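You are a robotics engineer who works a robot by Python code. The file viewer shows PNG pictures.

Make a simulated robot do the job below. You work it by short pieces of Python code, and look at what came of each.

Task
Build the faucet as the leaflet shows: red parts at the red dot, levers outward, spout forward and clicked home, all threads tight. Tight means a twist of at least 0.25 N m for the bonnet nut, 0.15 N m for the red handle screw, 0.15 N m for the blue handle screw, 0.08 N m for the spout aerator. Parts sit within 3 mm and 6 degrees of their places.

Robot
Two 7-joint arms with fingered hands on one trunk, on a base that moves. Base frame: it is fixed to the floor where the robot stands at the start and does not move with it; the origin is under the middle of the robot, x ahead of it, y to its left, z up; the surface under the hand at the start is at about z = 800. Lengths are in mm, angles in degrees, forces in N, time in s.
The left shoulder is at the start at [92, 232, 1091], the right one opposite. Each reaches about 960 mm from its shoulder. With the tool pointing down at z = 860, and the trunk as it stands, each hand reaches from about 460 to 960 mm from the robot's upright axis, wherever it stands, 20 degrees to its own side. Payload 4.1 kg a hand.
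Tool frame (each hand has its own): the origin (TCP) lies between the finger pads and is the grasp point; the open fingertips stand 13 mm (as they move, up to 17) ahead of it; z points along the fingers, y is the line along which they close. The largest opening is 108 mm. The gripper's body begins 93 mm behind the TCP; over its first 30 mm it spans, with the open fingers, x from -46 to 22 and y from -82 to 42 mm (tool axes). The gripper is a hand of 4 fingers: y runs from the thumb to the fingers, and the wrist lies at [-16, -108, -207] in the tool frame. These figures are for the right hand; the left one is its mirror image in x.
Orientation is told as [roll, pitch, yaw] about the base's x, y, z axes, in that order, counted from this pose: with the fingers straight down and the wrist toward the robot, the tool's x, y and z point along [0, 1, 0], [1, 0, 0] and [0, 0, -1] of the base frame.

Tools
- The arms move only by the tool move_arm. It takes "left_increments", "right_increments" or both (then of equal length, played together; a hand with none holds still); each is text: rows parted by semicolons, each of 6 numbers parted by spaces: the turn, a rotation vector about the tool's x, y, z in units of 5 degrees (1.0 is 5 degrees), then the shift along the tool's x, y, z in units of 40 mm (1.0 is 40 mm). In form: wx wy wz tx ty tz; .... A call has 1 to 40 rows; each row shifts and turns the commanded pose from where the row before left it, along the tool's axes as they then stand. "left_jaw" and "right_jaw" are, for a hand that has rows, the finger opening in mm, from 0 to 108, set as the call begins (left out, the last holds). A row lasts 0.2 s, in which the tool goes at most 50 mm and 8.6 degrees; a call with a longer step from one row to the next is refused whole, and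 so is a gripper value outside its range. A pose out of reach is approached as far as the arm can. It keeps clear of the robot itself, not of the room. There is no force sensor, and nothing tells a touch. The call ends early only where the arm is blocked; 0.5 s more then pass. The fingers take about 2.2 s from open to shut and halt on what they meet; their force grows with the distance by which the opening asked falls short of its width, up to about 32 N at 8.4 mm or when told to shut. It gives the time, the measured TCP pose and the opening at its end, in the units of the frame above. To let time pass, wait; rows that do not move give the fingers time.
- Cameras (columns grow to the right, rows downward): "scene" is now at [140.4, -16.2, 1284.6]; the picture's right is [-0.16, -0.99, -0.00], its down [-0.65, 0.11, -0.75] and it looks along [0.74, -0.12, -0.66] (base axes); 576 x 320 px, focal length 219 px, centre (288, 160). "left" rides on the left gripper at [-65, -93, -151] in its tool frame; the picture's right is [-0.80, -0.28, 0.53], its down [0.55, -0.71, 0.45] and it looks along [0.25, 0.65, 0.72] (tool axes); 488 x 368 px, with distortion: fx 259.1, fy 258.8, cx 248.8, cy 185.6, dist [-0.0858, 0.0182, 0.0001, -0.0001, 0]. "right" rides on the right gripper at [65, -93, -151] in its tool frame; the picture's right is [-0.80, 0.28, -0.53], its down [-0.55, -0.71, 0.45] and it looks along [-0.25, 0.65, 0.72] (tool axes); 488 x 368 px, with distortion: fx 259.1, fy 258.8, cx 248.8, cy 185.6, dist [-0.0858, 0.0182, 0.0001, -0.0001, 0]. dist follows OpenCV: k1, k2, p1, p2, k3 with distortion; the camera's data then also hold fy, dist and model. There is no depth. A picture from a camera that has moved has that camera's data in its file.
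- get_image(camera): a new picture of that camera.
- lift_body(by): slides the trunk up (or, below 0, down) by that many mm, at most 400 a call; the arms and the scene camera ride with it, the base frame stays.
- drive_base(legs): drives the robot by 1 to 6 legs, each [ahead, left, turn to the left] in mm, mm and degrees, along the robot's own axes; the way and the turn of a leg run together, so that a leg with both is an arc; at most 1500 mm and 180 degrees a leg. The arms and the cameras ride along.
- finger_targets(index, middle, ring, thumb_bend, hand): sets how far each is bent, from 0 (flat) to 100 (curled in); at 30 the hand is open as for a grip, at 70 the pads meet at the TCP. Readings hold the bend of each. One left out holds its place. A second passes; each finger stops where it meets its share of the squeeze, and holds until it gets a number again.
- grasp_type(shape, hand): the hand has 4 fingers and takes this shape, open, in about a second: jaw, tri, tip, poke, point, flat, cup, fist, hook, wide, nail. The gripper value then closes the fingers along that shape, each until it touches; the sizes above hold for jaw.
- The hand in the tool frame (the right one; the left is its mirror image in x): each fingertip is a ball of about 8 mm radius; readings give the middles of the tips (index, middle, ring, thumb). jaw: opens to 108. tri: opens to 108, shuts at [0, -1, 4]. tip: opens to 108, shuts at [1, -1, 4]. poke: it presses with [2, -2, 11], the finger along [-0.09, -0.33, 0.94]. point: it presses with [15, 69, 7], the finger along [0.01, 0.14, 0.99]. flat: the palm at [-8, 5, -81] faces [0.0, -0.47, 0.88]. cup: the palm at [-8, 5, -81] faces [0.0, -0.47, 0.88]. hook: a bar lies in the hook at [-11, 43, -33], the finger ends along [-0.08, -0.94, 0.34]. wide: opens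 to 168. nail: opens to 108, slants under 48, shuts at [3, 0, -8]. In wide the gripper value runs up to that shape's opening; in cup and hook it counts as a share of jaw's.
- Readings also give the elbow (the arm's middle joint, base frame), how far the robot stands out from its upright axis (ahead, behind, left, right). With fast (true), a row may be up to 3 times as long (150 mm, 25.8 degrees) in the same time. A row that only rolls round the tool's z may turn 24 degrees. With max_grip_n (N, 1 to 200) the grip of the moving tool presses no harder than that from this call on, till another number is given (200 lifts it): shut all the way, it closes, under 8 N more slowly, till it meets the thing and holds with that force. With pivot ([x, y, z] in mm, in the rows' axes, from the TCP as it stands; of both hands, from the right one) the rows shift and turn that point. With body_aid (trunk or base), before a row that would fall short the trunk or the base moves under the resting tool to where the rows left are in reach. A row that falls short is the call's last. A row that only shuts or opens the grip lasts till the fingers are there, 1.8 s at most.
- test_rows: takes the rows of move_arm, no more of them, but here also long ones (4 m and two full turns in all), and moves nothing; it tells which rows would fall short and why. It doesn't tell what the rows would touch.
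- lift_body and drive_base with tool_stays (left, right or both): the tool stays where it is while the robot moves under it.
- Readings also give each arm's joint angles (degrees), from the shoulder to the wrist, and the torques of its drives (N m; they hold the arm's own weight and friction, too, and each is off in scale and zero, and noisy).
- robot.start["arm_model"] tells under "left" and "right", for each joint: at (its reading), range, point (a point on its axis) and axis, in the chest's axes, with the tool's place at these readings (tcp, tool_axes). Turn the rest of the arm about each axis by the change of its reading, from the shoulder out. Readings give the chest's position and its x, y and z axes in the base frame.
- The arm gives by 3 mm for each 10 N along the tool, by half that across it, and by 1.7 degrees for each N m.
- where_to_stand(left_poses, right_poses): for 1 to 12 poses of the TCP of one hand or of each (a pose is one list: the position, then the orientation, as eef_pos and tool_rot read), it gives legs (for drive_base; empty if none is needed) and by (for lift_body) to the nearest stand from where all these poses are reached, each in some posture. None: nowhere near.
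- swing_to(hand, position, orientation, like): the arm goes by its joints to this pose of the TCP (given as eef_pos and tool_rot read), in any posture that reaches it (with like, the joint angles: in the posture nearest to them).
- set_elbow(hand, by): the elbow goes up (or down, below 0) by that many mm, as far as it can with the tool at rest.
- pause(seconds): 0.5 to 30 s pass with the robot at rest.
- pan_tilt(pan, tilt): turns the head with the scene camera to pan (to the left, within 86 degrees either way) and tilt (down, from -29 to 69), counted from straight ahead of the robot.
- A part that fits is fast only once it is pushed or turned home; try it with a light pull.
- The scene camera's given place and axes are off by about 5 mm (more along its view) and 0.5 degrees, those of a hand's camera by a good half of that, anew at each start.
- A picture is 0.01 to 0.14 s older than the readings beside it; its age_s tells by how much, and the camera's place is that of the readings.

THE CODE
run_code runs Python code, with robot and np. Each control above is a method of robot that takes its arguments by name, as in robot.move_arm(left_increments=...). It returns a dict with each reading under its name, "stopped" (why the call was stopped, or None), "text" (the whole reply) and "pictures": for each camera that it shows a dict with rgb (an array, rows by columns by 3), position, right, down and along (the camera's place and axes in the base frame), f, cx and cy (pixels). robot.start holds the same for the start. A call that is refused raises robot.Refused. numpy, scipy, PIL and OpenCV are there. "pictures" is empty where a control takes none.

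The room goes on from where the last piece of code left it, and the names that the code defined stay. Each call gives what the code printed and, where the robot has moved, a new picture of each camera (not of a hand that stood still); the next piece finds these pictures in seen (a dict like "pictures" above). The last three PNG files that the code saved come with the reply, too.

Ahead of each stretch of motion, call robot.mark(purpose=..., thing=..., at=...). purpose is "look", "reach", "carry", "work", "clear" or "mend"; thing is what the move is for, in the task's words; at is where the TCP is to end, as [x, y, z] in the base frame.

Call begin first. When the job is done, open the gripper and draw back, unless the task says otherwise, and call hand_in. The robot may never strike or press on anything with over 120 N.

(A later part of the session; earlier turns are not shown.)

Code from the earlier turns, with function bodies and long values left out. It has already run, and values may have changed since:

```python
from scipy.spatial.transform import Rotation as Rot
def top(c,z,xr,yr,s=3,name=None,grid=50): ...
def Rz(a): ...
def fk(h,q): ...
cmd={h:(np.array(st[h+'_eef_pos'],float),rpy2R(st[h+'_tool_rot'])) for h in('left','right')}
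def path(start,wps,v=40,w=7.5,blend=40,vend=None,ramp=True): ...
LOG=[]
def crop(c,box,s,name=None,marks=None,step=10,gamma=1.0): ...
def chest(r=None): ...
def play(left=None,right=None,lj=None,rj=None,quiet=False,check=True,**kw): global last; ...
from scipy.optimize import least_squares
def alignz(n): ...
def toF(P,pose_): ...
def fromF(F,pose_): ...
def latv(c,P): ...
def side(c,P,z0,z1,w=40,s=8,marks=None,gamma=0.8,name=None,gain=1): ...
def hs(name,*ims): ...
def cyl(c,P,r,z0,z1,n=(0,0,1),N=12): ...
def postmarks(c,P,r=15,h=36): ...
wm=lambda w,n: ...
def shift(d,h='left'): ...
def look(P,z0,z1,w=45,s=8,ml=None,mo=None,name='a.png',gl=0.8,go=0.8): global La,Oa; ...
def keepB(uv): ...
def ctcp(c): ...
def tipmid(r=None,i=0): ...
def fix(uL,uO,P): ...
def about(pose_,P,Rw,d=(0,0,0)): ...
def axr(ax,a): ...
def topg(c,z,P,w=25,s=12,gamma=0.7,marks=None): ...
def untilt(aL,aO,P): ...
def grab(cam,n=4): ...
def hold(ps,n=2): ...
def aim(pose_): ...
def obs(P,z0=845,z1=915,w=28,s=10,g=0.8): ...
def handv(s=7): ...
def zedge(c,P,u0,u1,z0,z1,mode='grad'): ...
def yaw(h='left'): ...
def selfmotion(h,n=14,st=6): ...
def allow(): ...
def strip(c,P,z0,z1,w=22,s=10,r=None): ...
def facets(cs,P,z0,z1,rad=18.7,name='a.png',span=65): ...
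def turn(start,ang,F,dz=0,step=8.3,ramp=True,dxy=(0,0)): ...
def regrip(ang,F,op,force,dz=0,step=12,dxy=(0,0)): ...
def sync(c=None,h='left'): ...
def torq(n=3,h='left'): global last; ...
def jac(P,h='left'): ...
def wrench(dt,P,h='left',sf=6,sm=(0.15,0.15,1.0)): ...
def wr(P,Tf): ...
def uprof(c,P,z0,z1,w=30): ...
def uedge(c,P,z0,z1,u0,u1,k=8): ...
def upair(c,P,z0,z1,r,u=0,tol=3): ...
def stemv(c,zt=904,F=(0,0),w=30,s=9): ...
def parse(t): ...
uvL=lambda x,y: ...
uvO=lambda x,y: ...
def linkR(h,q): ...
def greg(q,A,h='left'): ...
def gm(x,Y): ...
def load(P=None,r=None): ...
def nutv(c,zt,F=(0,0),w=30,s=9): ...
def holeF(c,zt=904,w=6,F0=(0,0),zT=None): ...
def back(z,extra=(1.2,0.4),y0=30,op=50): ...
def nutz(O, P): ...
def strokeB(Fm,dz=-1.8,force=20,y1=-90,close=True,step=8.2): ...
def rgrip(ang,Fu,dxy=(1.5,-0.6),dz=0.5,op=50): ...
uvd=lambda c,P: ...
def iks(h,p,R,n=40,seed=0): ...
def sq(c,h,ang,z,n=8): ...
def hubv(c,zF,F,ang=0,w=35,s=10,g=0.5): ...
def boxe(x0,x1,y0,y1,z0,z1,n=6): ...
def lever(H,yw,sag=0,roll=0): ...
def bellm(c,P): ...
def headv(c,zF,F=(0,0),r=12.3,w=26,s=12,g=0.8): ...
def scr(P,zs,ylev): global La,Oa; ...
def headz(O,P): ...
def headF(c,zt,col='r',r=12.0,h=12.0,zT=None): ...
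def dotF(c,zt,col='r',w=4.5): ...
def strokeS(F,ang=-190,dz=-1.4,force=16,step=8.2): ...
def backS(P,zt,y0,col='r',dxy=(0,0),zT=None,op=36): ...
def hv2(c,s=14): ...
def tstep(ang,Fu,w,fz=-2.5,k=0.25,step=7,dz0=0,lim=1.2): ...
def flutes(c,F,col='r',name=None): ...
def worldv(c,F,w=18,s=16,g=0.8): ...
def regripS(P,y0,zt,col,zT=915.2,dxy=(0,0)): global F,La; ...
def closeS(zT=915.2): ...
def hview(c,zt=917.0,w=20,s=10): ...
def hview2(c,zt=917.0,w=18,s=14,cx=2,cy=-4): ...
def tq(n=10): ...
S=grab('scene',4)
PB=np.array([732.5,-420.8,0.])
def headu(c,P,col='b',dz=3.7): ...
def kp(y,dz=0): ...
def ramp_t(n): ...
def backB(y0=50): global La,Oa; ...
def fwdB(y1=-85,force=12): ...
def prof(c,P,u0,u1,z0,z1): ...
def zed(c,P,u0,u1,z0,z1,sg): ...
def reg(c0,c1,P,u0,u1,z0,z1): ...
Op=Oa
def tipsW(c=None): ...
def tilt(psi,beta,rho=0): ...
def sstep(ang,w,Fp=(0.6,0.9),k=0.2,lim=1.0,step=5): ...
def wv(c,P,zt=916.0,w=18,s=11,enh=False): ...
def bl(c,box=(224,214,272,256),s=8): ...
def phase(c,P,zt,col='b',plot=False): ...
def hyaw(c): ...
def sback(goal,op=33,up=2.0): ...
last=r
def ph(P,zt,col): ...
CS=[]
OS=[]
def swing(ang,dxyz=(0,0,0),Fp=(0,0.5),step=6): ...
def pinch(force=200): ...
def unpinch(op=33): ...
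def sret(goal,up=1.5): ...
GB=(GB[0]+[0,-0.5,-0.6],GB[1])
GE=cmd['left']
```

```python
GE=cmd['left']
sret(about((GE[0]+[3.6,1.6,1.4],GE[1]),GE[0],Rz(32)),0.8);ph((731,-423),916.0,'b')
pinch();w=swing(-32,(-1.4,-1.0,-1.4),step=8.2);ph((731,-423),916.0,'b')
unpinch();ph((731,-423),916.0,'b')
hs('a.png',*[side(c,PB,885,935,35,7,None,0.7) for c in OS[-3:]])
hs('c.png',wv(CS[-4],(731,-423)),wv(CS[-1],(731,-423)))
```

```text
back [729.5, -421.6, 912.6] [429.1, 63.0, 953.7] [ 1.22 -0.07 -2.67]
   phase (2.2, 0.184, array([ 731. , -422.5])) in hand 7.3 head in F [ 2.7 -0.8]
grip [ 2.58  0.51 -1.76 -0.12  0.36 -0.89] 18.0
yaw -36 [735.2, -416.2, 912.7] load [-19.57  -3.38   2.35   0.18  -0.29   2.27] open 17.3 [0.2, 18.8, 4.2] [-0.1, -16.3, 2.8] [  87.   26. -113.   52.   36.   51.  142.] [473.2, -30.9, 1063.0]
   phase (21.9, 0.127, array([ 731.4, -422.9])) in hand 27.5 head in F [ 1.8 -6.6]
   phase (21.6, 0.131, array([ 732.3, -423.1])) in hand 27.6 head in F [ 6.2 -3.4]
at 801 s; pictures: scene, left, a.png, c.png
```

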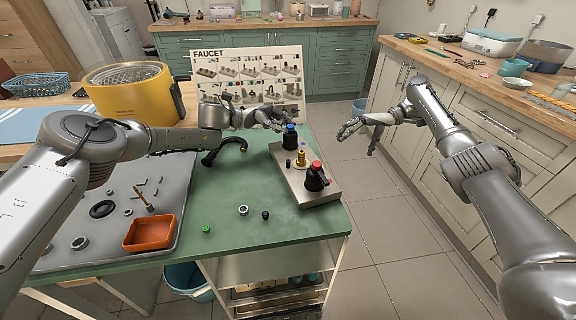

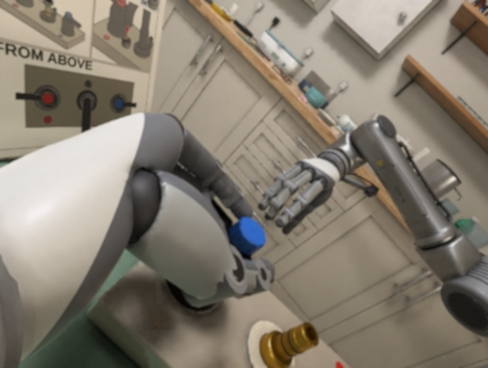

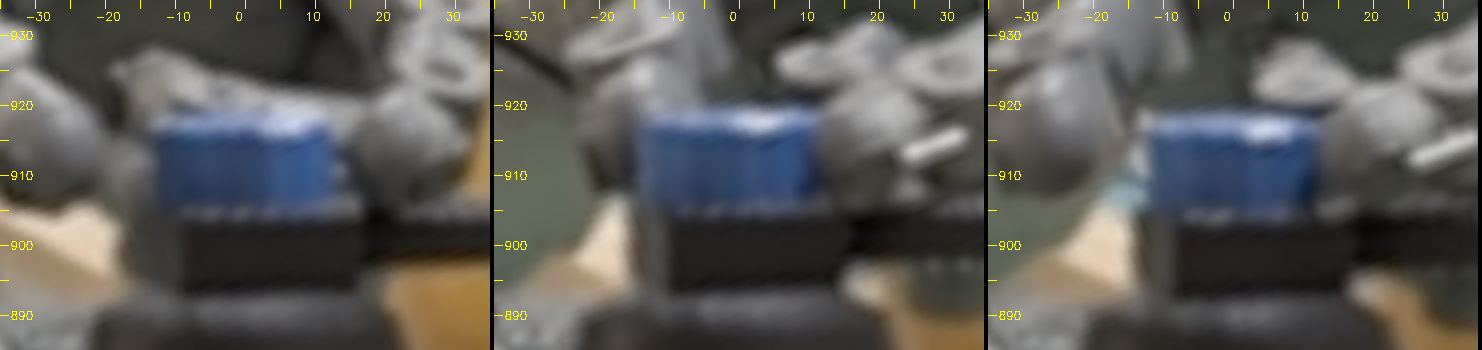

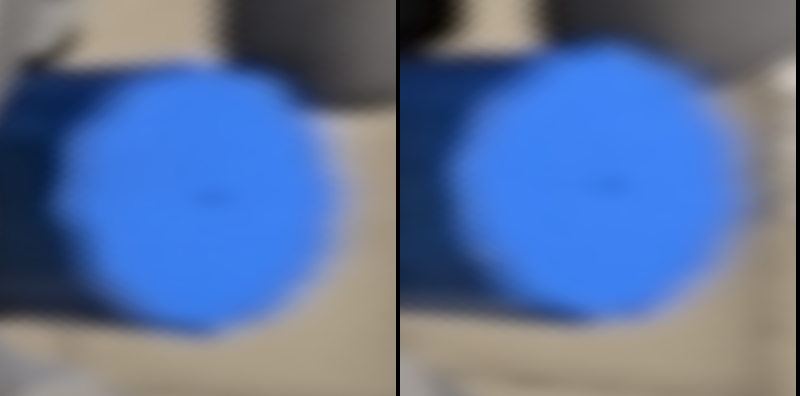

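```python
import ast
def parse(t):
    d={}
    for l in t.split('\n'):
        if ': ' in l:
            k,v=l.split(': ',1)
            try:d[k]=ast.literal_eval(v)
            except Exception:d[k]=v
    return d
PL=[parse(t) for t in LOG];print(len(PL))
for i,d in enumerate(PL):
    if 'left_eef_pos' not in d or 'left_joint torques' not in d: continue
    p=d['left_eef_pos']
    if p[1]<-400 and 855<p[2]<895 and 20<d['left_opening']<42 and 130<d['time_s']<420:
        try:w=load(None,d)
        except Exception as e: w=e
        print(i,d['time_s'],p,d['left_tool_rot'][2],d['left_opening'],np.round(w[[0,1,2,5]],2),d['left_joint torques'][6],[t[:2] for j,t in enumerate(d['left_fingertips']) if j!=2])
```

```text
389
52 133.5 [726.5, -438.5, 886.7] -50.9 37.5 [-0.28  0.29  0.33 -0.11] -0.13 [[-9.0, 26.9], [10.7, 25.4], [2.4, -29.1]]
58 151.2 [536.7, -456.2, 883.9] -34.8 33.5 [ 0.12  0.55  0.54 -0.07] -0.06 [[-10.1, 23.0], [9.2, 23.9], [0.9, -23.5]]
59 153.1 [537.3, -457.0, 877.6] -34.7 32.4 [-0.69  2.32 -2.8   0.01] -0.12 [[-10.1, 23.0], [9.0, 23.2], [1.8, -24.0]]
60 156.4 [538.8, -455.8, 876.3] -134.6 33.2 [ 1.65  2.83 -2.58 -0.03] -0.04 [[-9.9, 24.0], [10.3, 24.6], [1.4, -22.8]]
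61 159.3 [537.8, -459.9, 875.9] 135.2 33.5 [ 7.56 -1.8  -2.63 -0.27] -0.11 [[-9.9, 24.0], [8.9, 25.8], [1.4, -22.8]]
65 169.8 [537.4, -459.3, 874.6] 55.1 33.1 [-0.8  -0.49 -0.23 -0.01] -0.1 [[-9.9, 22.4], [9.6, 24.4], [2.2, -25.8]]
66 176.3 [538.3, -459.9, 873.6] -179.7 33.2 [ 9.61  0.38 -5.51 -0.34] -0.17 [[-10.3, 24.4], [9.6, 24.4], [0.1, -22.9]]
69 184.0 [538.6, -460.8, 873.5] 40.2 35.4 [ 0.22  0.09 -1.24  0.03] -0.05 [[-10.1, 23.9], [9.6, 25.3], [1.4, -26.9]]
70 190.1 [540.3, -458.7, 872.4] -179.8 33.3 [ 9.33 -0.06 -1.16 -0.28] -0.18 [[-10.5, 24.4], [9.8, 24.0], [0.4, -22.7]]
73 197.5 [539.3, -460.5, 871.9] 40.1 32.0 [ 0.02 -0.08 -1.23  0.03] -0.03 [[-8.9, 20.4], [10.8, 21.7], [2.3, -27.8]]
74 201.0 [538.9, -459.3, 872.2] -70.2 31.9 [ 5.53  2.22  0.22 -0.09] -0.27 [[-11.5, 21.1], [9.6, 20.4], [2.2, -26.3]]
75 204.5 [539.0, -460.3, 871.9] 180.0 30.9 [15.22 -2.19 -0.3  -0.34] -0.25 [[-10.1, 24.7], [10.1, 23.1], [1.1, -23.2]]
78 211.2 [539.4, -460.1, 872.4] -10.0 32.1 [ 0.36 -0.16 -0.06  0.  ] -0.05 [[-9.0, 18.8], [9.9, 20.8], [2.1, -27.4]]
79 216.2 [538.4, -459.6, 871.9] 179.8 29.7 [14.29 -3.12 -1.97 -0.24] -0.34 [[-10.9, 22.8], [10.3, 23.1], [1.2, -24.0]]
80 217.7 [538.5, -459.9, 872.2] 167.9 29.1 [15.61 -3.63 -0.2  -0.4 ] -0.2 [[-10.9, 23.9], [10.3, 23.7], [1.2, -24.0]]
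83 224.8 [539.1, -459.1, 871.8] -9.9 34.5 [-0.31  0.66 -0.11  0.01] -0.03 [[-8.4, 20.9], [9.7, 22.0], [1.7, -26.8]]
84 229.5 [542.3, -462.7, 872.8] -167.5 30.3 [ 4.87  6.48 -1.15 -0.45] -0.08 [[-8.9, 25.0], [10.0, 14.2], [0.6, -20.0]]
85 231.0 [540.5, -462.6, 872.5] -179.6 27.8 [10.69  5.24 -0.85 -0.46] -0.08 [[-9.9, 23.9], [10.4, 12.1], [0.1, -16.5]]
88 237.4 [539.1, -443.9, 871.3] -147.9 31.6 [ 0.18  0.42  0.42 -0.05] -0.12 [[-9.9, 21.7], [9.8, 22.7], [2.3, -25.7]]
89 238.8 [537.6, -442.4, 870.6] -151.5 27.8 [ 0.63 -1.88  2.07 -0.11] -0.26 [[-9.9, 20.9], [9.2, 22.4], [2.2, -25.1]]
90 240.2 [538.3, -443.6, 872.7] -155.4 28.0 [ 2.26 -3.09  1.64 -0.26] -0.38 [[-9.9, 20.9], [9.2, 22.4], [2.2, -25.1]]
91 241.7 [538.7, -443.8, 872.8] -159.4 27.6 [ 1.61 -4.81  2.56 -0.17] -0.39 [[-10.6, 21.9], [10.1, 22.3], [2.2, -25.1]]
92 243.3 [538.7, -443.4, 872.5] -165.0 27.9 [-0.85 -4.74 -2.   -0.3 ] -0.48 [[-9.4, 22.0], [10.7, 21.9], [2.2, -25.1]]
93 244.9 [537.9, -446.4, 871.2] -171.9 27.3 [-1.25  2.7  -2.55 -0.23] -0.1 [[-10.1, 22.0], [10.0, 20.5], [2.2, -25.1]]
94 246.5 [536.4, -446.1, 869.9] -177.6 27.1 [-1.77  4.49 -3.85 -0.24] -0.06 [[-10.1, 22.0], [9.3, 20.2], [2.2, -25.1]]
95 247.7 [537.5, -444.1, 869.8] -177.8 33.5 [ 0.81  1.1  -1.53 -0.09] -0.06 [[-10.0, 22.9], [10.7, 21.8], [2.1, -28.0]]
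97 251.9 [536.8, -446.1, 869.4] -139.9 34.5 [ 1.12  1.14 -0.99 -0.01] -0.1 [[-8.9, 22.1], [10.4, 21.9], [1.9, -28.8]]
98 253.0 [538.5, -445.3, 869.1] -140.0 27.2 [-2.69  1.92  0.79  0.12] 0.11 [[-10.8, 21.0], [10.5, 20.5], [1.7, -25.0]]
99 254.1 [537.9, -445.7, 868.4] -149.1 26.5 [-5.57  3.63 -2.05 -0.22] -0.04 [[-8.9, 22.4], [9.3, 18.8], [1.7, -25.0]]
100 255.4 [539.3, -448.3, 870.0] -156.6 26.5 [-2.35  1.65 -2.12 -0.38] -0.24 [[-9.8, 23.0], [9.3, 18.8], [1.7, -25.0]]
101 256.7 [538.8, -449.5, 870.2] -165.0 25.7 [-1.2   7.63 -2.51 -0.06] 0.23 [[-10.0, 23.1], [11.1, 16.3], [2.4, -24.2]]
108 276.9 [725.7, -439.7, 885.4] -39.9 30.0 [ 0.11  0.39  0.16 -0.1 ] -0.12 [[-9.4, 23.4], [10.4, 23.2], [2.1, -26.1]]
109 278.6 [728.0, -440.0, 879.7] -39.9 30.1 [ 2.44  1.91 -2.3  -0.06] -0.21 [[-9.4, 21.2], [9.9, 21.8], [2.1, -26.1]]
114 294.2 [733.9, -420.2, 877.4] 29.7 34.4 [ 0.07 -1.11  0.43  0.12] 0.08 [[-9.5, 21.6], [9.5, 22.7], [1.7, -26.4]]
115 296.7 [733.8, -420.5, 876.0] -20.1 31.1 [-4.64 -2.15 -0.02 -0.07] 0.02 [[-9.5, 21.6], [9.5, 20.8], [2.4, -24.7]]
116 299.6 [732.6, -421.0, 875.5] -90.0 30.6 [ 0.48 -0.89 -4.4   0.08] -0.08 [[-10.5, 21.6], [9.5, 20.8], [2.4, -24.7]]
119 305.5 [733.0, -421.3, 875.6] 29.8 30.1 [ 1.31  0.03  0.14 -0.02] -0.12 [[-10.3, 21.3], [8.7, 22.8], [2.4, -24.5]]
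120 309.4 [731.7, -420.9, 875.2] -90.0 29.3 [ 7.45 -2.39 -3.11  0.1 ] -0.29 [[-10.3, 21.3], [10.1, 21.8], [2.4, -24.5]]
123 314.9 [732.1, -421.9, 874.1] 29.7 34.1 [-0.29 -1.29  1.35  0.11] -0.02 [[-10.1, 22.9], [9.4, 24.1], [1.9, -25.0]]
124 318.8 [731.7, -421.0, 873.2] -90.1 31.4 [-0.83 -1.68 -4.89 -0.04] -0.09 [[-10.1, 21.5], [10.1, 23.2], [1.9, -25.0]]
127 324.4 [734.0, -420.4, 873.7] 29.6 31.3 [-0.28 -0.6   1.82  0.02] -0.03 [[-10.5, 21.3], [10.8, 22.4], [2.0, -24.2]]
128 328.3 [732.2, -419.8, 873.2] -90.0 30.6 [-4.62  0.39 -3.8  -0.03] 0.08 [[-10.5, 21.3], [8.6, 21.6], [2.0, -24.2]]
131 334.0 [734.5, -423.4, 872.2] 29.9 31.3 [-1.07  0.05  0.13 -0.01] -0.19 [[-10.0, 22.8], [9.6, 23.6], [2.6, -24.8]]
132 337.9 [731.2, -419.4, 872.5] -90.5 30.4 [ 2.27 -1.2  -0.9   0.05] -0.13 [[-9.2, 21.5], [9.1, 22.5], [2.6, -24.8]]
135 343.5 [732.6, -421.5, 871.4] 29.8 32.3 [-1.42 -0.28  1.06 -0.01] -0.09 [[-9.2, 21.6], [9.6, 23.8], [1.9, -25.5]]
136 347.4 [730.3, -421.3, 870.4] -90.1 28.8 [ 1.97  1.58 -3.45 -0.03] -0.2 [[-9.4, 20.4], [10.0, 22.9], [1.9, -25.5]]
139 353.0 [732.9, -420.2, 870.2] 29.7 30.2 [-1.79 -1.89  1.89  0.03] 0.04 [[-9.6, 22.4], [10.5, 21.8], [2.0, -24.2]]
140 356.9 [731.8, -420.6, 870.3] -90.4 30.0 [-7.29  3.09 -2.94 -0.14] 0.07 [[-9.6, 22.4], [8.9, 22.4], [2.0, -24.2]]
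143 362.9 [734.3, -420.8, 868.9] 29.7 28.7 [-1.15  0.26  1.18  0.05] -0.04 [[-9.6, 20.7], [9.4, 23.3], [1.6, -25.2]]
144 366.8 [731.4, -420.5, 868.7] -90.4 29.3 [ 3.77 -1.29 -0.23 -0.  ] -0.2 [[-10.0, 21.0], [10.1, 22.9], [1.6, -25.2]]
148 373.1 [733.8, -420.6, 872.3] 29.4 26.1 [ 0.58 -0.46  2.34 -0.01] -0.05 [[-10.2, 21.6], [11.7, 21.9], [1.7, -23.9]]
149 374.2 [733.1, -422.1, 870.7] 15.8 26.0 [ 3.65 -0.55  0.44 -0.08] -0.02 [[-10.0, 21.4], [9.7, 22.3], [2.5, -24.7]]
150 375.3 [732.7, -422.1, 870.6] 1.7 26.1 [-2.63  0.66  0.01 -0.01] -0.07 [[-11.0, 20.7], [9.7, 22.3], [1.1, -24.3]]
151 376.4 [732.9, -422.1, 870.3] -12.6 26.0 [ 1.05  0.22 -2.85 -0.12] -0.08 [[-11.0, 20.7], [9.7, 22.3], [1.1, -24.3]]
152 377.5 [733.0, -422.6, 870.3] -26.3 26.0 [ 1.27 -1.91 -0.17 -0.09] -0.07 [[-10.2, 21.2], [9.7, 22.3], [2.0, -24.3]]
153 378.6 [732.8, -422.3, 870.2] -40.3 25.8 [-2.4   0.42 -1.91 -0.02] -0.07 [[-10.2, 21.2], [9.7, 22.3], [2.0, -24.3]]
154 379.7 [732.4, -421.7, 871.5] -54.3 25.7 [ 1.21  1.44 -3.11 -0.09] -0.14 [[-10.2, 21.2], [8.8, 21.6], [2.0, -24.3]]
155 380.8 [732.3, -421.6, 871.5] -68.8 25.7 [ 1.92  2.   -3.96 -0.01] -0.19 [[-10.2, 21.2], [8.8, 21.6], [1.4, -24.2]]
156 381.9 [732.2, -421.6, 871.4] -82.2 25.5 [ 0.05  2.82 -3.18  0.03] -0.12 [[-10.2, 21.2], [8.8, 21.6], [1.4, -24.2]]
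159 386.9 [735.2, -421.9, 871.5] 19.5 31.4 [ 1.02 -0.64 -0.17  0.14] 0.04 [[-9.5, 20.7], [9.2, 23.3], [2.6, -26.2]]
160 388.2 [735.0, -423.4, 869.7] 5.7 25.0 [-0.48  2.83 -0.28  0.02] -0.14 [[-8.8, 19.4], [10.1, 22.3], [0.9, -25.6]]
161 389.3 [734.7, -423.6, 869.4] -8.1 25.1 [ 2.55  2.73 -2.68 -0.16] -0.28 [[-8.8, 19.4], [8.5, 20.5], [1.8, -26.0]]
162 390.4 [732.8, -424.4, 870.0] -21.6 25.1 [ 4.37 -0.38 -0.72 -0.32] -0.29 [[-8.3, 19.2], [8.5, 20.5], [1.8, -26.0]]
163 391.5 [732.6, -424.2, 870.0] -25.6 25.1 [ 6.19  0.81 -0.68 -0.27] -0.38 [[-8.3, 19.2], [8.5, 20.5], [1.8, -26.0]]
164 392.6 [731.4, -423.7, 870.3] -29.4 24.8 [ 2.98  1.36 -1.9  -0.37] -0.43 [[-8.4, 19.4], [8.5, 20.5], [2.2, -25.5]]
165 393.7 [731.0, -424.1, 870.3] -33.3 24.4 [ 2.99  0.32 -0.28 -0.38] -0.47 [[-9.8, 19.1], [8.5, 20.5], [2.2, -25.5]]
173 414.4 [544.4, -440.1, 880.0] -35.4 41.2 [-0.89  1.63 -0.62  0.02] -0.15 [[-9.8, 26.7], [10.0, 26.7], [2.2, -28.9]]
at 801 s; pictures: none, as the robot has not moved
```

```python
S2=grab('scene',12);Oc=grab('right',12);Lc=grab('left',12)
hs('a.png',top(S,903,(680,820),(-480,-360),4,grid=20),top(S2,903,(680,820),(-480,-360),4,grid=20))
hs('b.png',*[side(c,PB,885,912,62,6,None,0.45) for c in (Op,Oc)])
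hs('c.png',crop(S,(255,100,350,215),6),crop(S2,(255,100,350,215),6))
print(last['left_eef_pos'],cmd['left'][0],load())
```

```text
[729.8, -418.0, 913.3] [ 728.1  -422.04  911.73] [-4.34 -5.7  -1.96 -0.24 -0.24  1.67]
at 801 s; pictures: a.png, b.png, c.png
```

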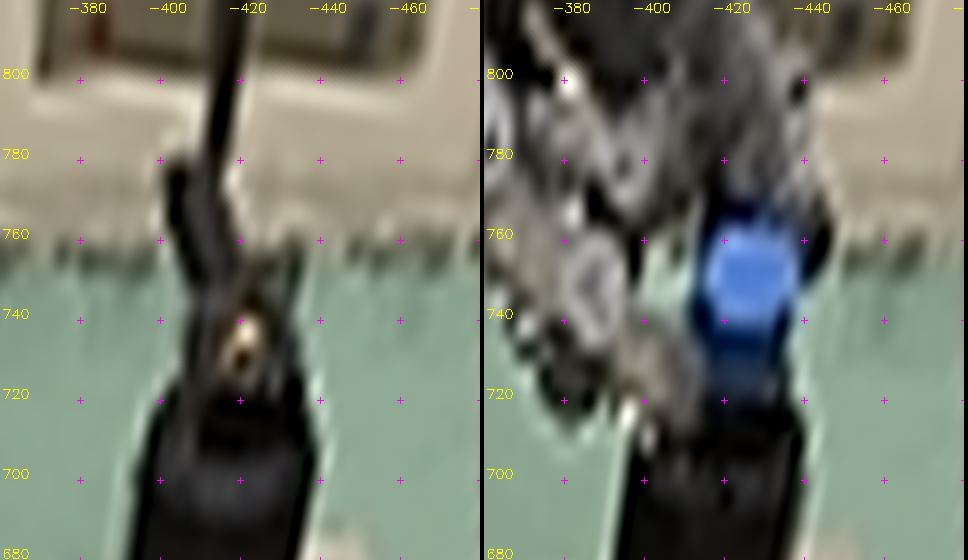

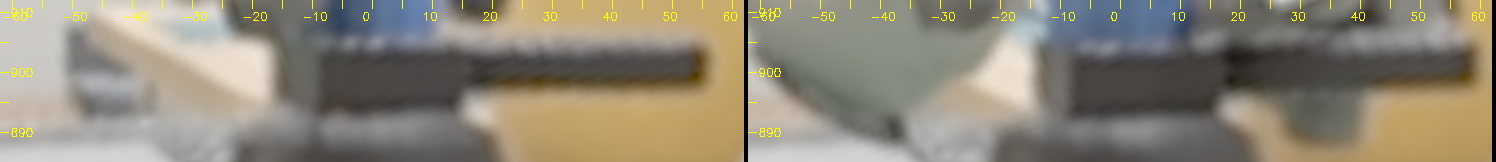

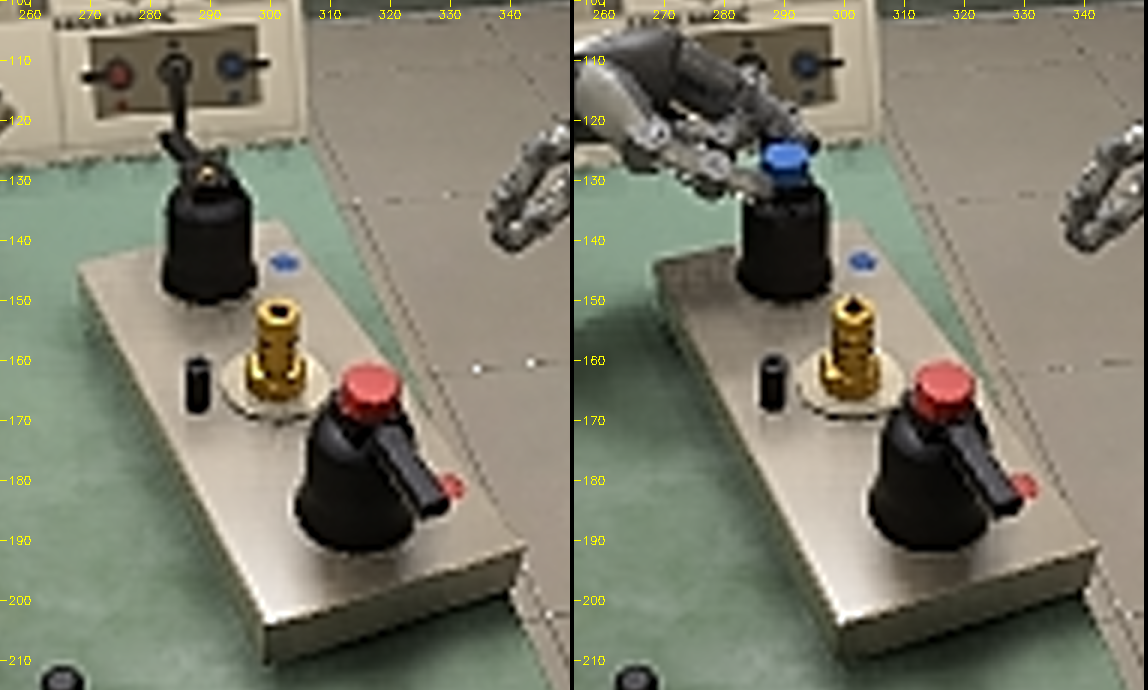

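```python
R6=Rz(-6-yaw())@cmd['left'][1]
sret((np.array([732.2,-423.6,913.2]),R6),0.8);ph((731,-423),916.0,'b')
play(left=hold([cmd['left']],2),lj=0,max_grip_n=6,quiet=True);play(left=[cmd['left']],quiet=True);print('grip',load(),last['left_opening'],last['left_eef_pos'])
OS.append(grab('right',6))
for i in range(4):
    r=play(left=[shift((0,0,1.2))],quiet=True);w=load();print(w,r['left_eef_pos'],r['left_opening'],r['left_fingertips'][0],r['left_fingertips'][3]);OS.append(grab('right',6))
    if w[2]>9:break
hs('a.png',*[side(c,PB,895,930,28,5.5,None,0.7) for c in OS[-5:]])
```

```text
back [731.1, -423.8, 912.7] [431.0, 58.3, 954.7] [ 0.26  0.43 -0.63]
   phase (23.4, 0.168, array([ 732. , -423.6])) in hand 29.7 head in F [0.4 0.5]
grip [ 0.8  -0.75 -0.79 -0.13  0.15 -0.25] 22.7 [731.0, -424.1, 912.6]
[ 3.13 -0.83  3.27  0.01  0.19 -0.38] [732.4, -423.7, 913.0] 20.9 [-0.2, 17.3, 4.1] [1.0, -20.1, 3.2]
[ 2.92  0.23  5.27  0.02  0.18 -0.26] [732.4, -423.4, 915.4] 21.9 [-0.9, 16.2, 3.4] [1.0, -20.1, 3.2]
[ 5.74 -0.72  4.31  0.    0.27 -0.89] [732.0, -424.7, 915.9] 21.9 [-0.9, 16.2, 3.4] [1.0, -20.1, 3.2]
[ 6.73 -1.58  3.92 -0.06  0.1  -0.58] [732.0, -424.7, 916.0] 22.0 [-0.9, 16.2, 3.4] [1.0, -20.1, 3.2]
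at 808 s; pictures: scene, left, a.png
```

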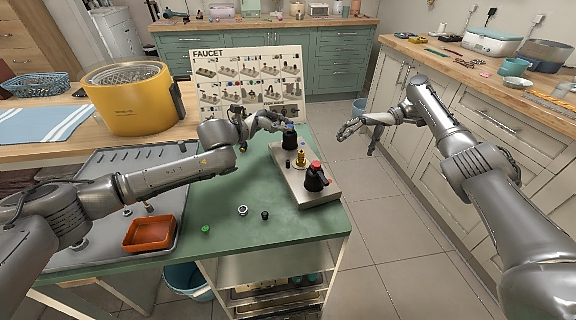

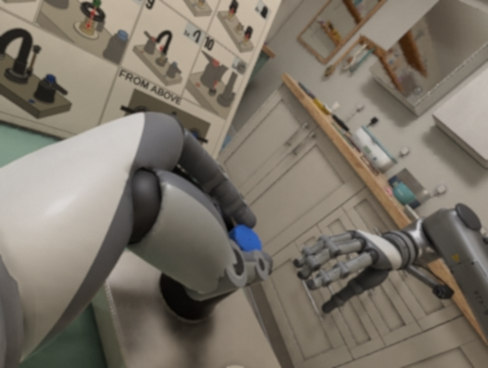

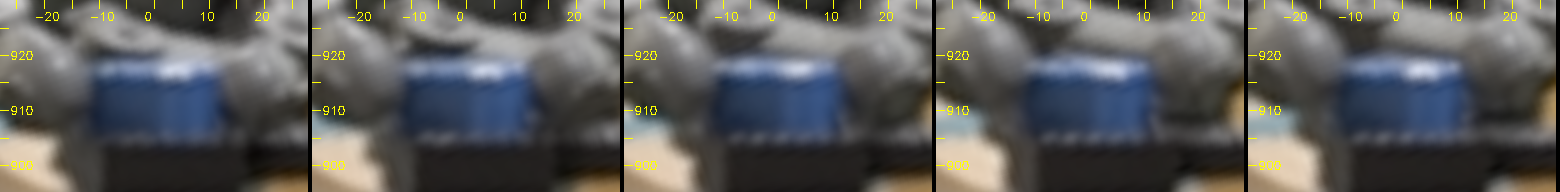

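```python
robot.mark(purpose='clear',thing='blue handle screw',at=[722,-425,955])
play(left=[cmd['left']],lj=42,quiet=True,max_grip_n=200)
r=play(left=hold(path(cmd['left'],[(cmd['left'][0]+[0,0,22],cmd['left'][1]),((690,-432,965),tilt(-12,70,2.5))],v=25,blend=15),1));print(r['left_elbow'])
La=grab('left',8);S2=grab('scene',12);Oc=grab('right',8)
hs('a.png',top(La,904,(680,820),(-480,-360),5,grid=20),top(S2,904,(680,820),(-480,-360),5,grid=20))
def ikq7(p,R,q7=147,q0=None):
    c,A=chest();pc=A.T@(np.array(p)-c);Rc=A.T@R;q0=np.array(q0 if q0 is not None else last['left_joint angles'],float)
    def f(q):
        a,B,_,_=fk('left',q);return np.r_[a-pc,Rot.from_matrix(Rc.T@B).as_rotvec()*300,(q[6]-q7)*0.2]
    o=least_squares(f,q0);P=c+fk('left',o.x)[2]@A.T;return o.x.round(),P[3].round(),P[5].round(),round(np.linalg.norm(o.fun[:6]),1)
print('check',ikq7((731,-423,912),tilt(6,75,2.5)))
for psi in(-15,-22,-30,-45,-60): print(psi,ikq7((544,-456,912),tilt(psi,70,2.5)))
```

```text
left t 811.9 pos [ 688.7 -432.8  967.1] rot [-70.0, 2.3, -12.1] err [-1.3 -0.8  2.1] [-0.04 -0.2  -0.1 ] open 43.1 q [ 75  41 -78  98  41 -12 123] 
[442.0, 78.3, 1038.6]
check (array([ 59.,  32., -67.,  92.,   5., -24., 147.]), array([421.,  53., 924.]), array([ 604., -231.,  955.]), np.float64(0.0))
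-15 (array([ 64.,  41., -79., 115.,   6., -23., 147.]), array([421.,  95., 971.]), array([ 494., -236.,  972.]), np.float64(0.0))
-22 (array([ 69.,  42., -84., 111.,   8., -11., 147.]), array([430.,  94., 998.]), array([ 521., -231.,  972.]), np.float64(0.0))
-30 (array([ 74.,  42., -88., 105.,   9.,   2., 147.]), array([ 439.,   85., 1025.]), array([ 552., -230.,  972.]), np.float64(0.0))
-45 (array([ 81.,  38., -96.,  92.,  10.,  26., 147.]), array([ 457.,   50., 1058.]), array([ 611., -240.,  972.]), np.float64(0.0))
-60 (array([  85.,   31., -101.,   75.,    8.,   49.,  147.]), array([ 471.,   -3., 1068.]), array([ 664., -264.,  972.]), np.float64(0.0))
at 812 s; pictures: scene, left, a.png
```

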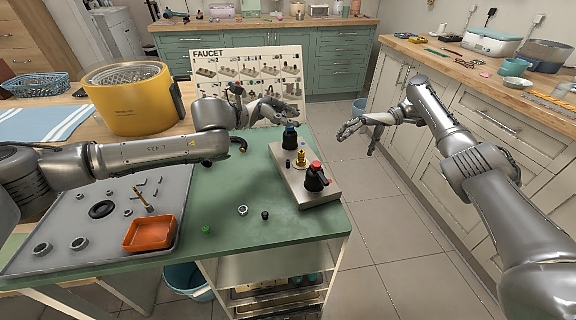

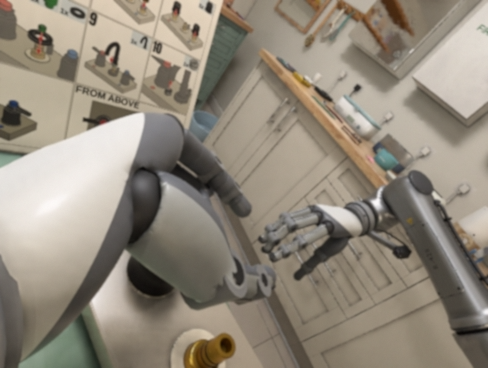

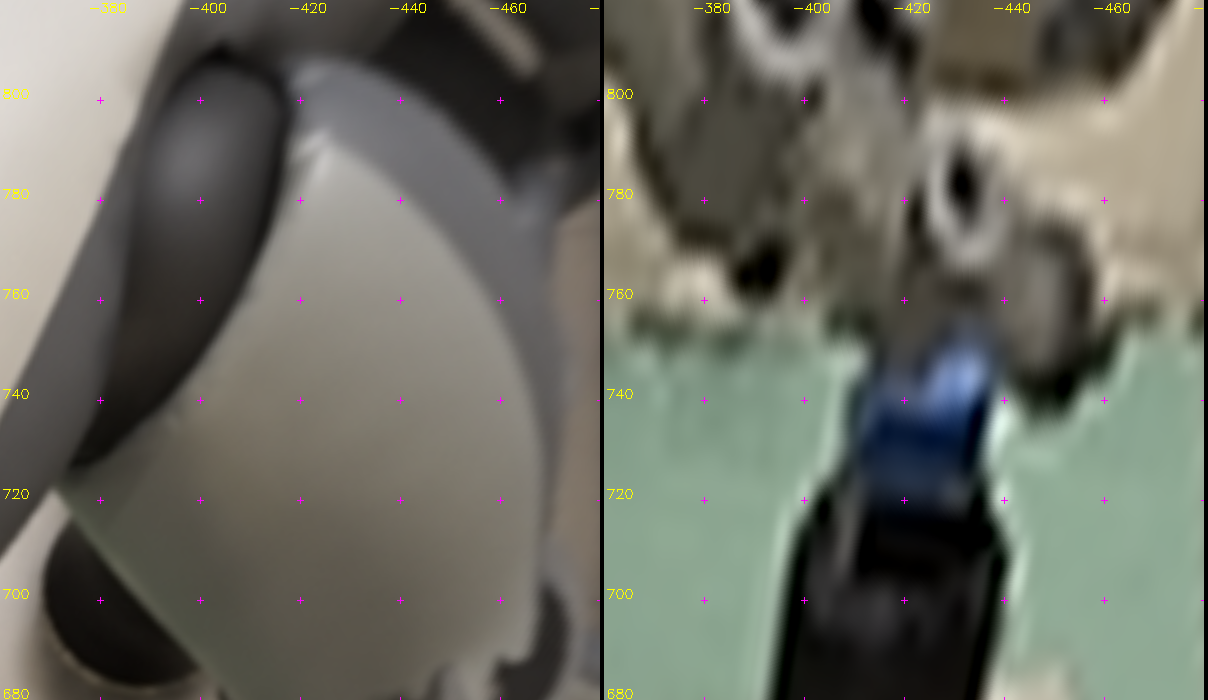

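```python
robot.mark(purpose='reach',thing='red handle screw',at=[544.5,-459,912])
PR=np.array([544.5,-459,0.]);sync(La)
r=play(left=hold(path(cmd['left'],[((560,-450,962),tilt(-18,70,2.5)),((544.5,-458.5,940),tilt(-18,70,2.5)),((544.5,-458.5,923),tilt(-18,70,2.5))],v=30,blend=20),1),lj=38);print(r['left_elbow'],load())
CS=[];OS=[];ph(PR,916.0,'r');La=CS[-1];Oa=OS[-1];print(tipsW(La))
hs('a.png',side(Oa,PR,880,950,50,8,None,0.7),top(La,916,(500,590),(-505,-415),6,grid=20))
```

```text
left t 814.0 pos [ 546.7 -458.4  922. ] rot [-69.9, 2.6, -18.0] err [ 2.2  0.1 -1. ] [ 0.13  0.06 -0.  ] open 36.6 q [ 61  39 -71 117  25 -25 126] 
[415.4, 89.6, 951.2] [ 0.67 -0.31 -0.12 -0.03  0.15 -0.35]
   phase (22.5, 0.129, array([ 544.6, -460.6])) in hand 10.6 head in F [-0.8 -0.5]
[[ 569.48 -473.06  921.63]
 [ 558.1  -410.7   933.94]
 [ 558.39 -395.64  919.59]
 [ 519.11 -454.51  921.73]]
at 814 s; pictures: scene, left, a.png
```

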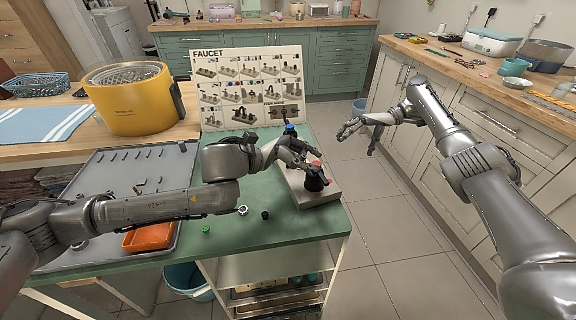

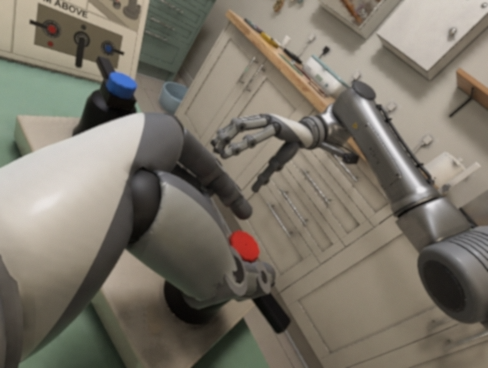

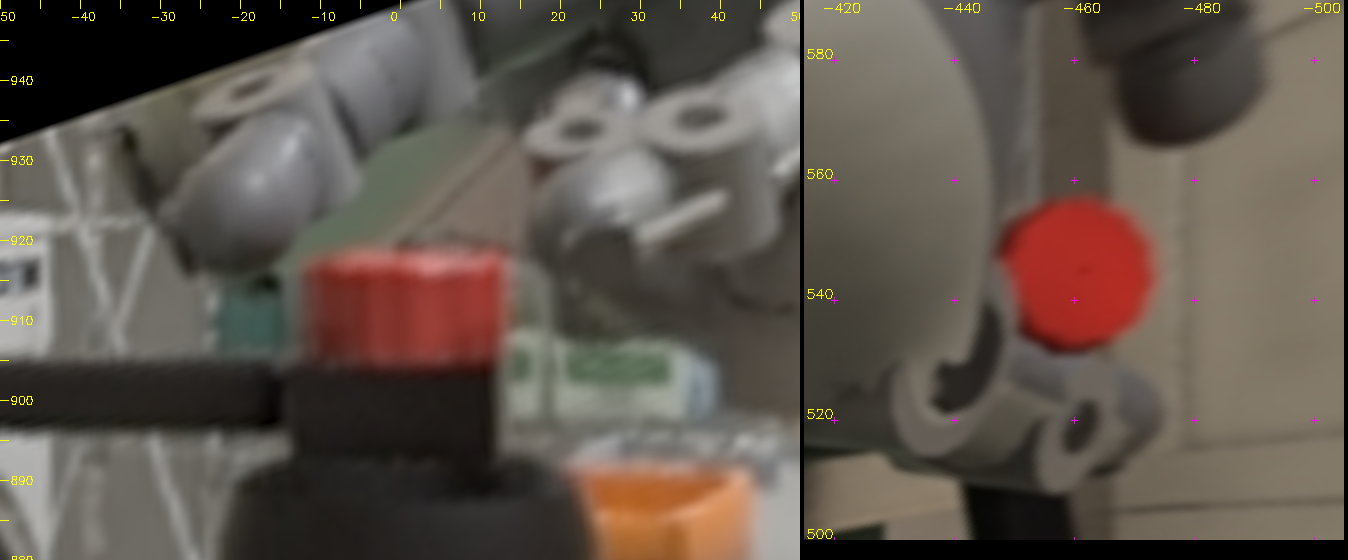

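```python
r=play(left=hold(path(cmd['left'],[(cmd['left'][0]+[-1.0,-1.4,-9.6],cmd['left'][1])],v=5,ramp=False),1),lj=34);print(r['left_elbow'],load())
ph(PR,916.0,'r');La=CS[-1];Oa=OS[-1];print(tipsW(La))
hs('a.png',side(Oa,PR,880,950,50,8,None,0.7),top(La,916,(500,590),(-505,-415),6,grid=20))
hs('b.png',top(CS[-2],904.5,(690,820),(-480,-360),5,grid=20),top(La,904.5,(690,820),(-480,-360),5,grid=20))
```

```text
left t 814.8 pos [ 545.6 -459.6  913.9] rot [-70.0, 2.6, -18.0] err [2.1 0.3 0.5] [0.03 0.1  0.  ] open 33.9 q [ 60  39 -71 117  24 -25 126] 
[410.5, 91.0, 940.6] [-0.36  1.46 -1.73 -0.01  0.17 -0.39]
   phase (22.2, 0.177, array([ 545.3, -458.3])) in hand 10.3 head in F [0.7 0.9]
[[ 566.67 -470.47  912.88]
 [ 556.96 -409.3   924.15]
 [ 557.19 -394.24  909.8 ]
 [ 520.76 -453.59  912.24]]
at 815 s; pictures: scene, left, a.png, b.png
```

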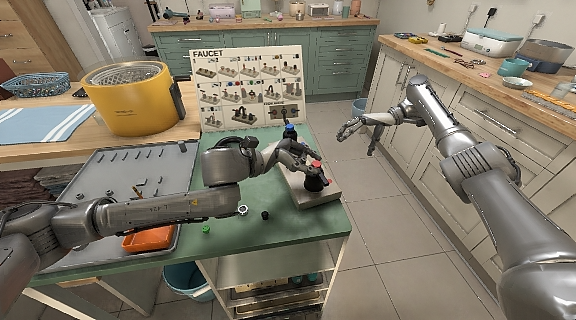

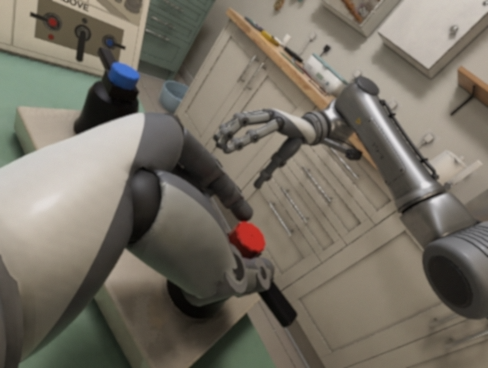

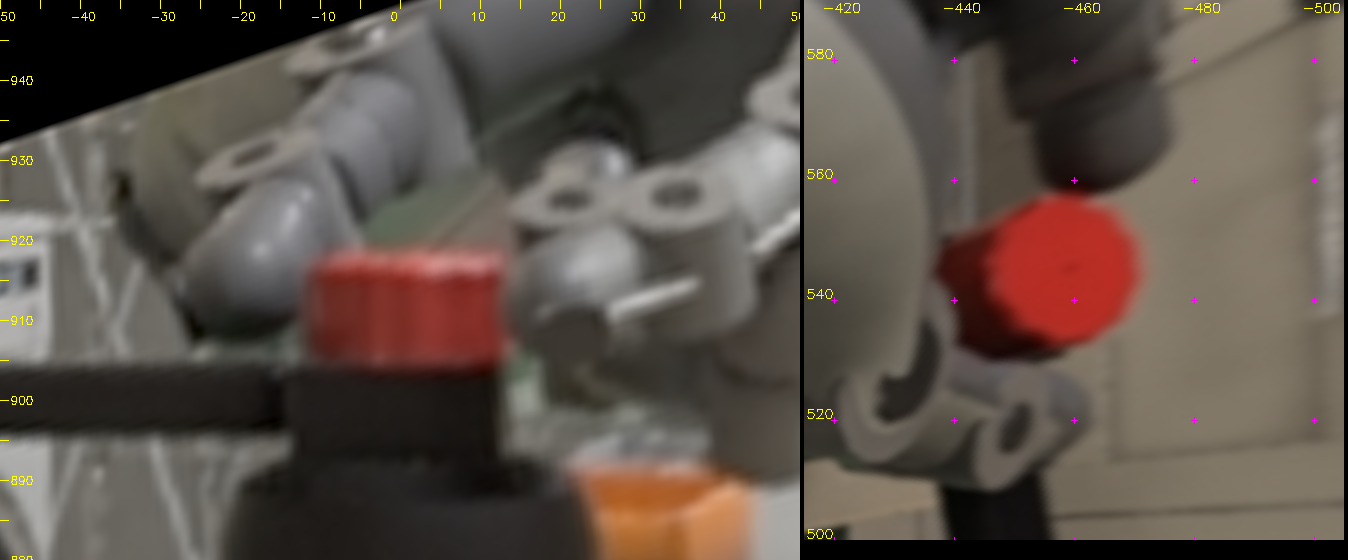

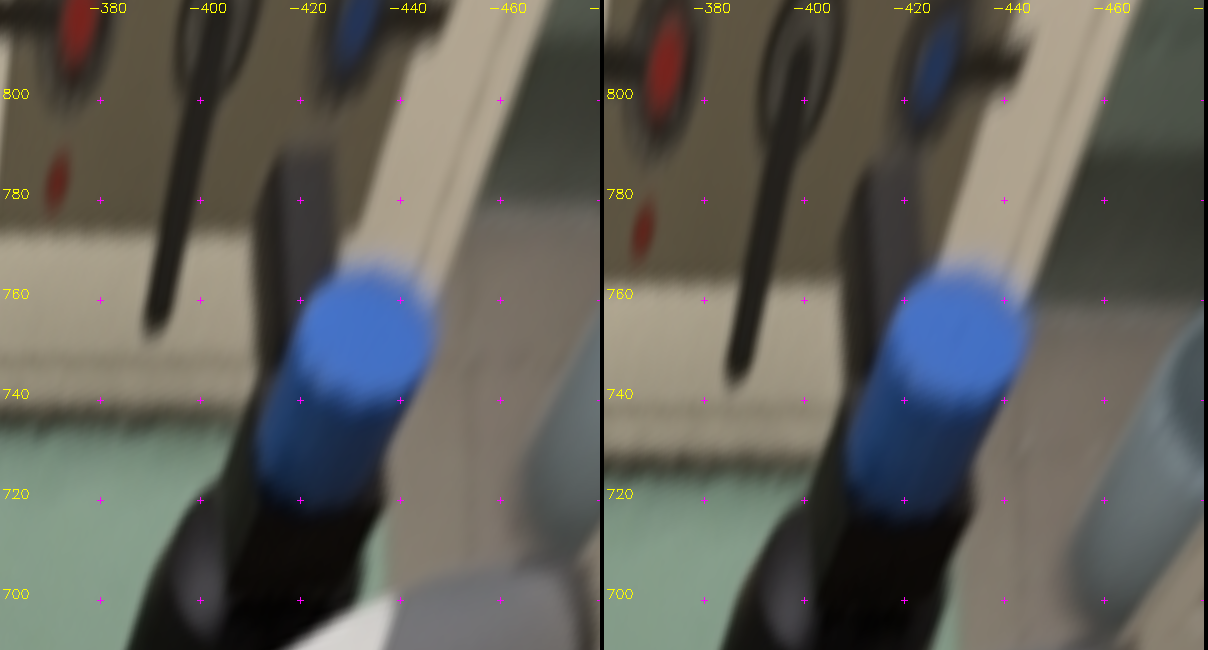

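```python
robot.mark(purpose='work',thing='red handle screw',at=[545,-459.5,912])
play(left=hold([shift((0.3,-0.6,-0.5))],1),lj=0,max_grip_n=200,quiet=True);w=load();print('grip',w,last['left_opening'])
GR0=cmd['left'];ph(PR,916.0,'r')
for i in range(4):
    w=sstep(-11,w,Fp=(0,1.2),step=5.5);ph(PR,916.0,'r')
    if np.hypot(*w[:2])>6.5:break
facets(OS[-5:],(545.2,-459,0),903,920,12,'b.png');hs('a.png',*[side(c,PR,895,930,28,5.5,None,0.7) for c in OS[-5:]])
```

```text
grip [ 5.3   1.57 -2.67 -0.25  0.11 -0.29] 18.5
   phase (23.3, 0.104, array([ 544.8, -458.9])) in hand 11.7 head in F [1.8 3.9]
yaw -29 [-70.3, 2.5, -29.2] [540.2, -463.0, 912.1] load [ 9.99  3.47 -3.59 -0.21  0.45 -1.12] open 17.8 [-1.4, 14.1, 3.0] [-0.4, -15.3, 1.9] [ 71.  41. -83. 111.  37.  -7. 119.] [432.8, 89.6, 1008.9]
   phase (12.3, 0.093, array([ 545.4, -458.2])) in hand 11.5 head in F [2.  6.5]
at 818 s; pictures: scene, left, b.png, a.png
```

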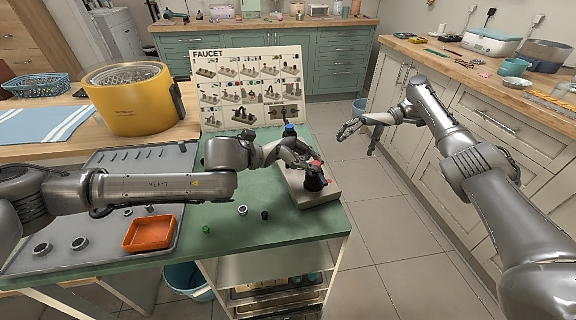

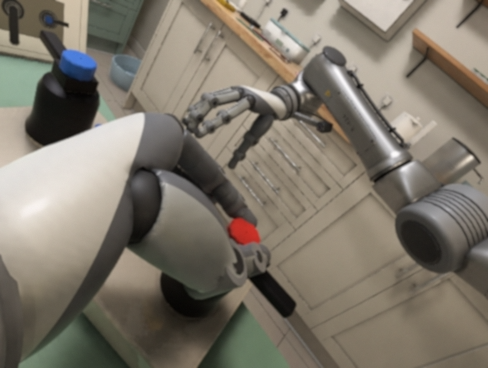

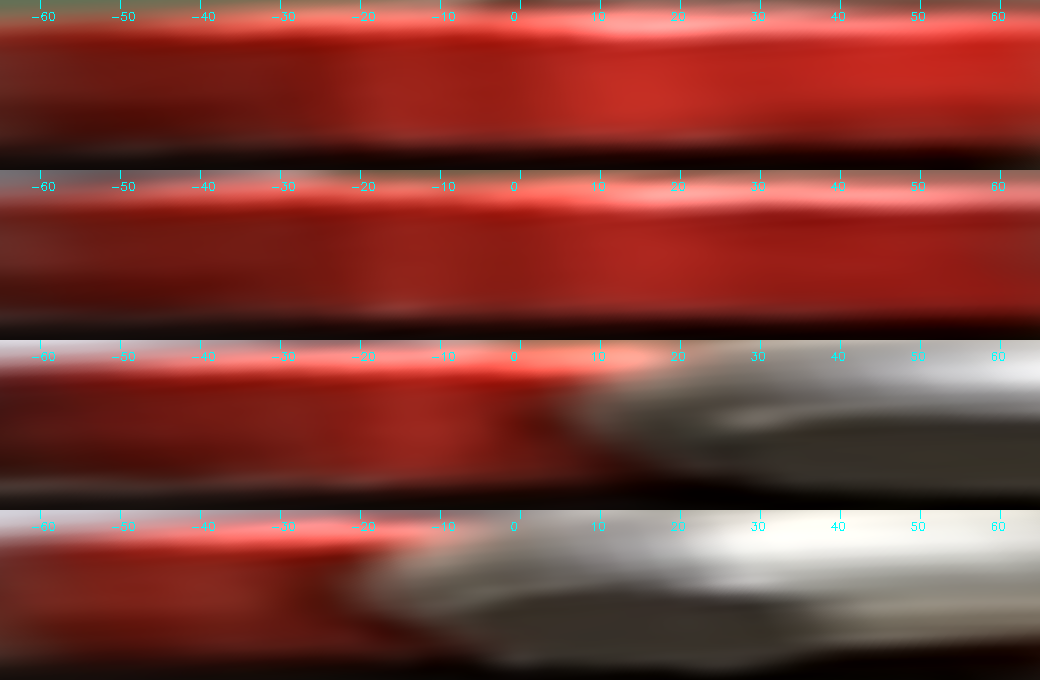

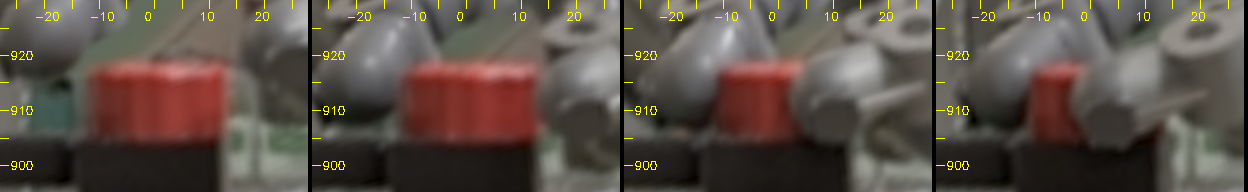

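```python
unpinch(34);print(last['left_eef_pos'],cmd['left'][0],load());ph(PR,916.0,'r');print(tipsW(CS[-1]))
print('O bell',upair(OS[-1],PR,865,880,23.3,0,3),upair(OS[0],PR,865,880,23.3,0,3))
hs('a.png',side(OS[-1],PR,880,950,50,8,None,0.7),top(CS[-1],916,(500,590),(-505,-415),6,grid=20))
```

```text
[544.6, -458.6, 911.3] [ 542.59 -460.72  913.22] [ 1.2  -1.44 -0.1  -0.05  0.17 -0.34]
   phase (12.0, 0.154, array([ 545.1, -456.9])) in hand 11.1 head in F [-0.6  2.9]
[[ 564.43 -474.62  908.02]
 [ 565.22 -411.99  920.28]
 [ 569.08 -398.23  906.87]
 [ 519.93 -449.14  909.52]]
O bell (-22.7, 24.8, 1.05) (-22.9, 24.7, 0.9)
at 821 s; pictures: scene, left, a.png
```

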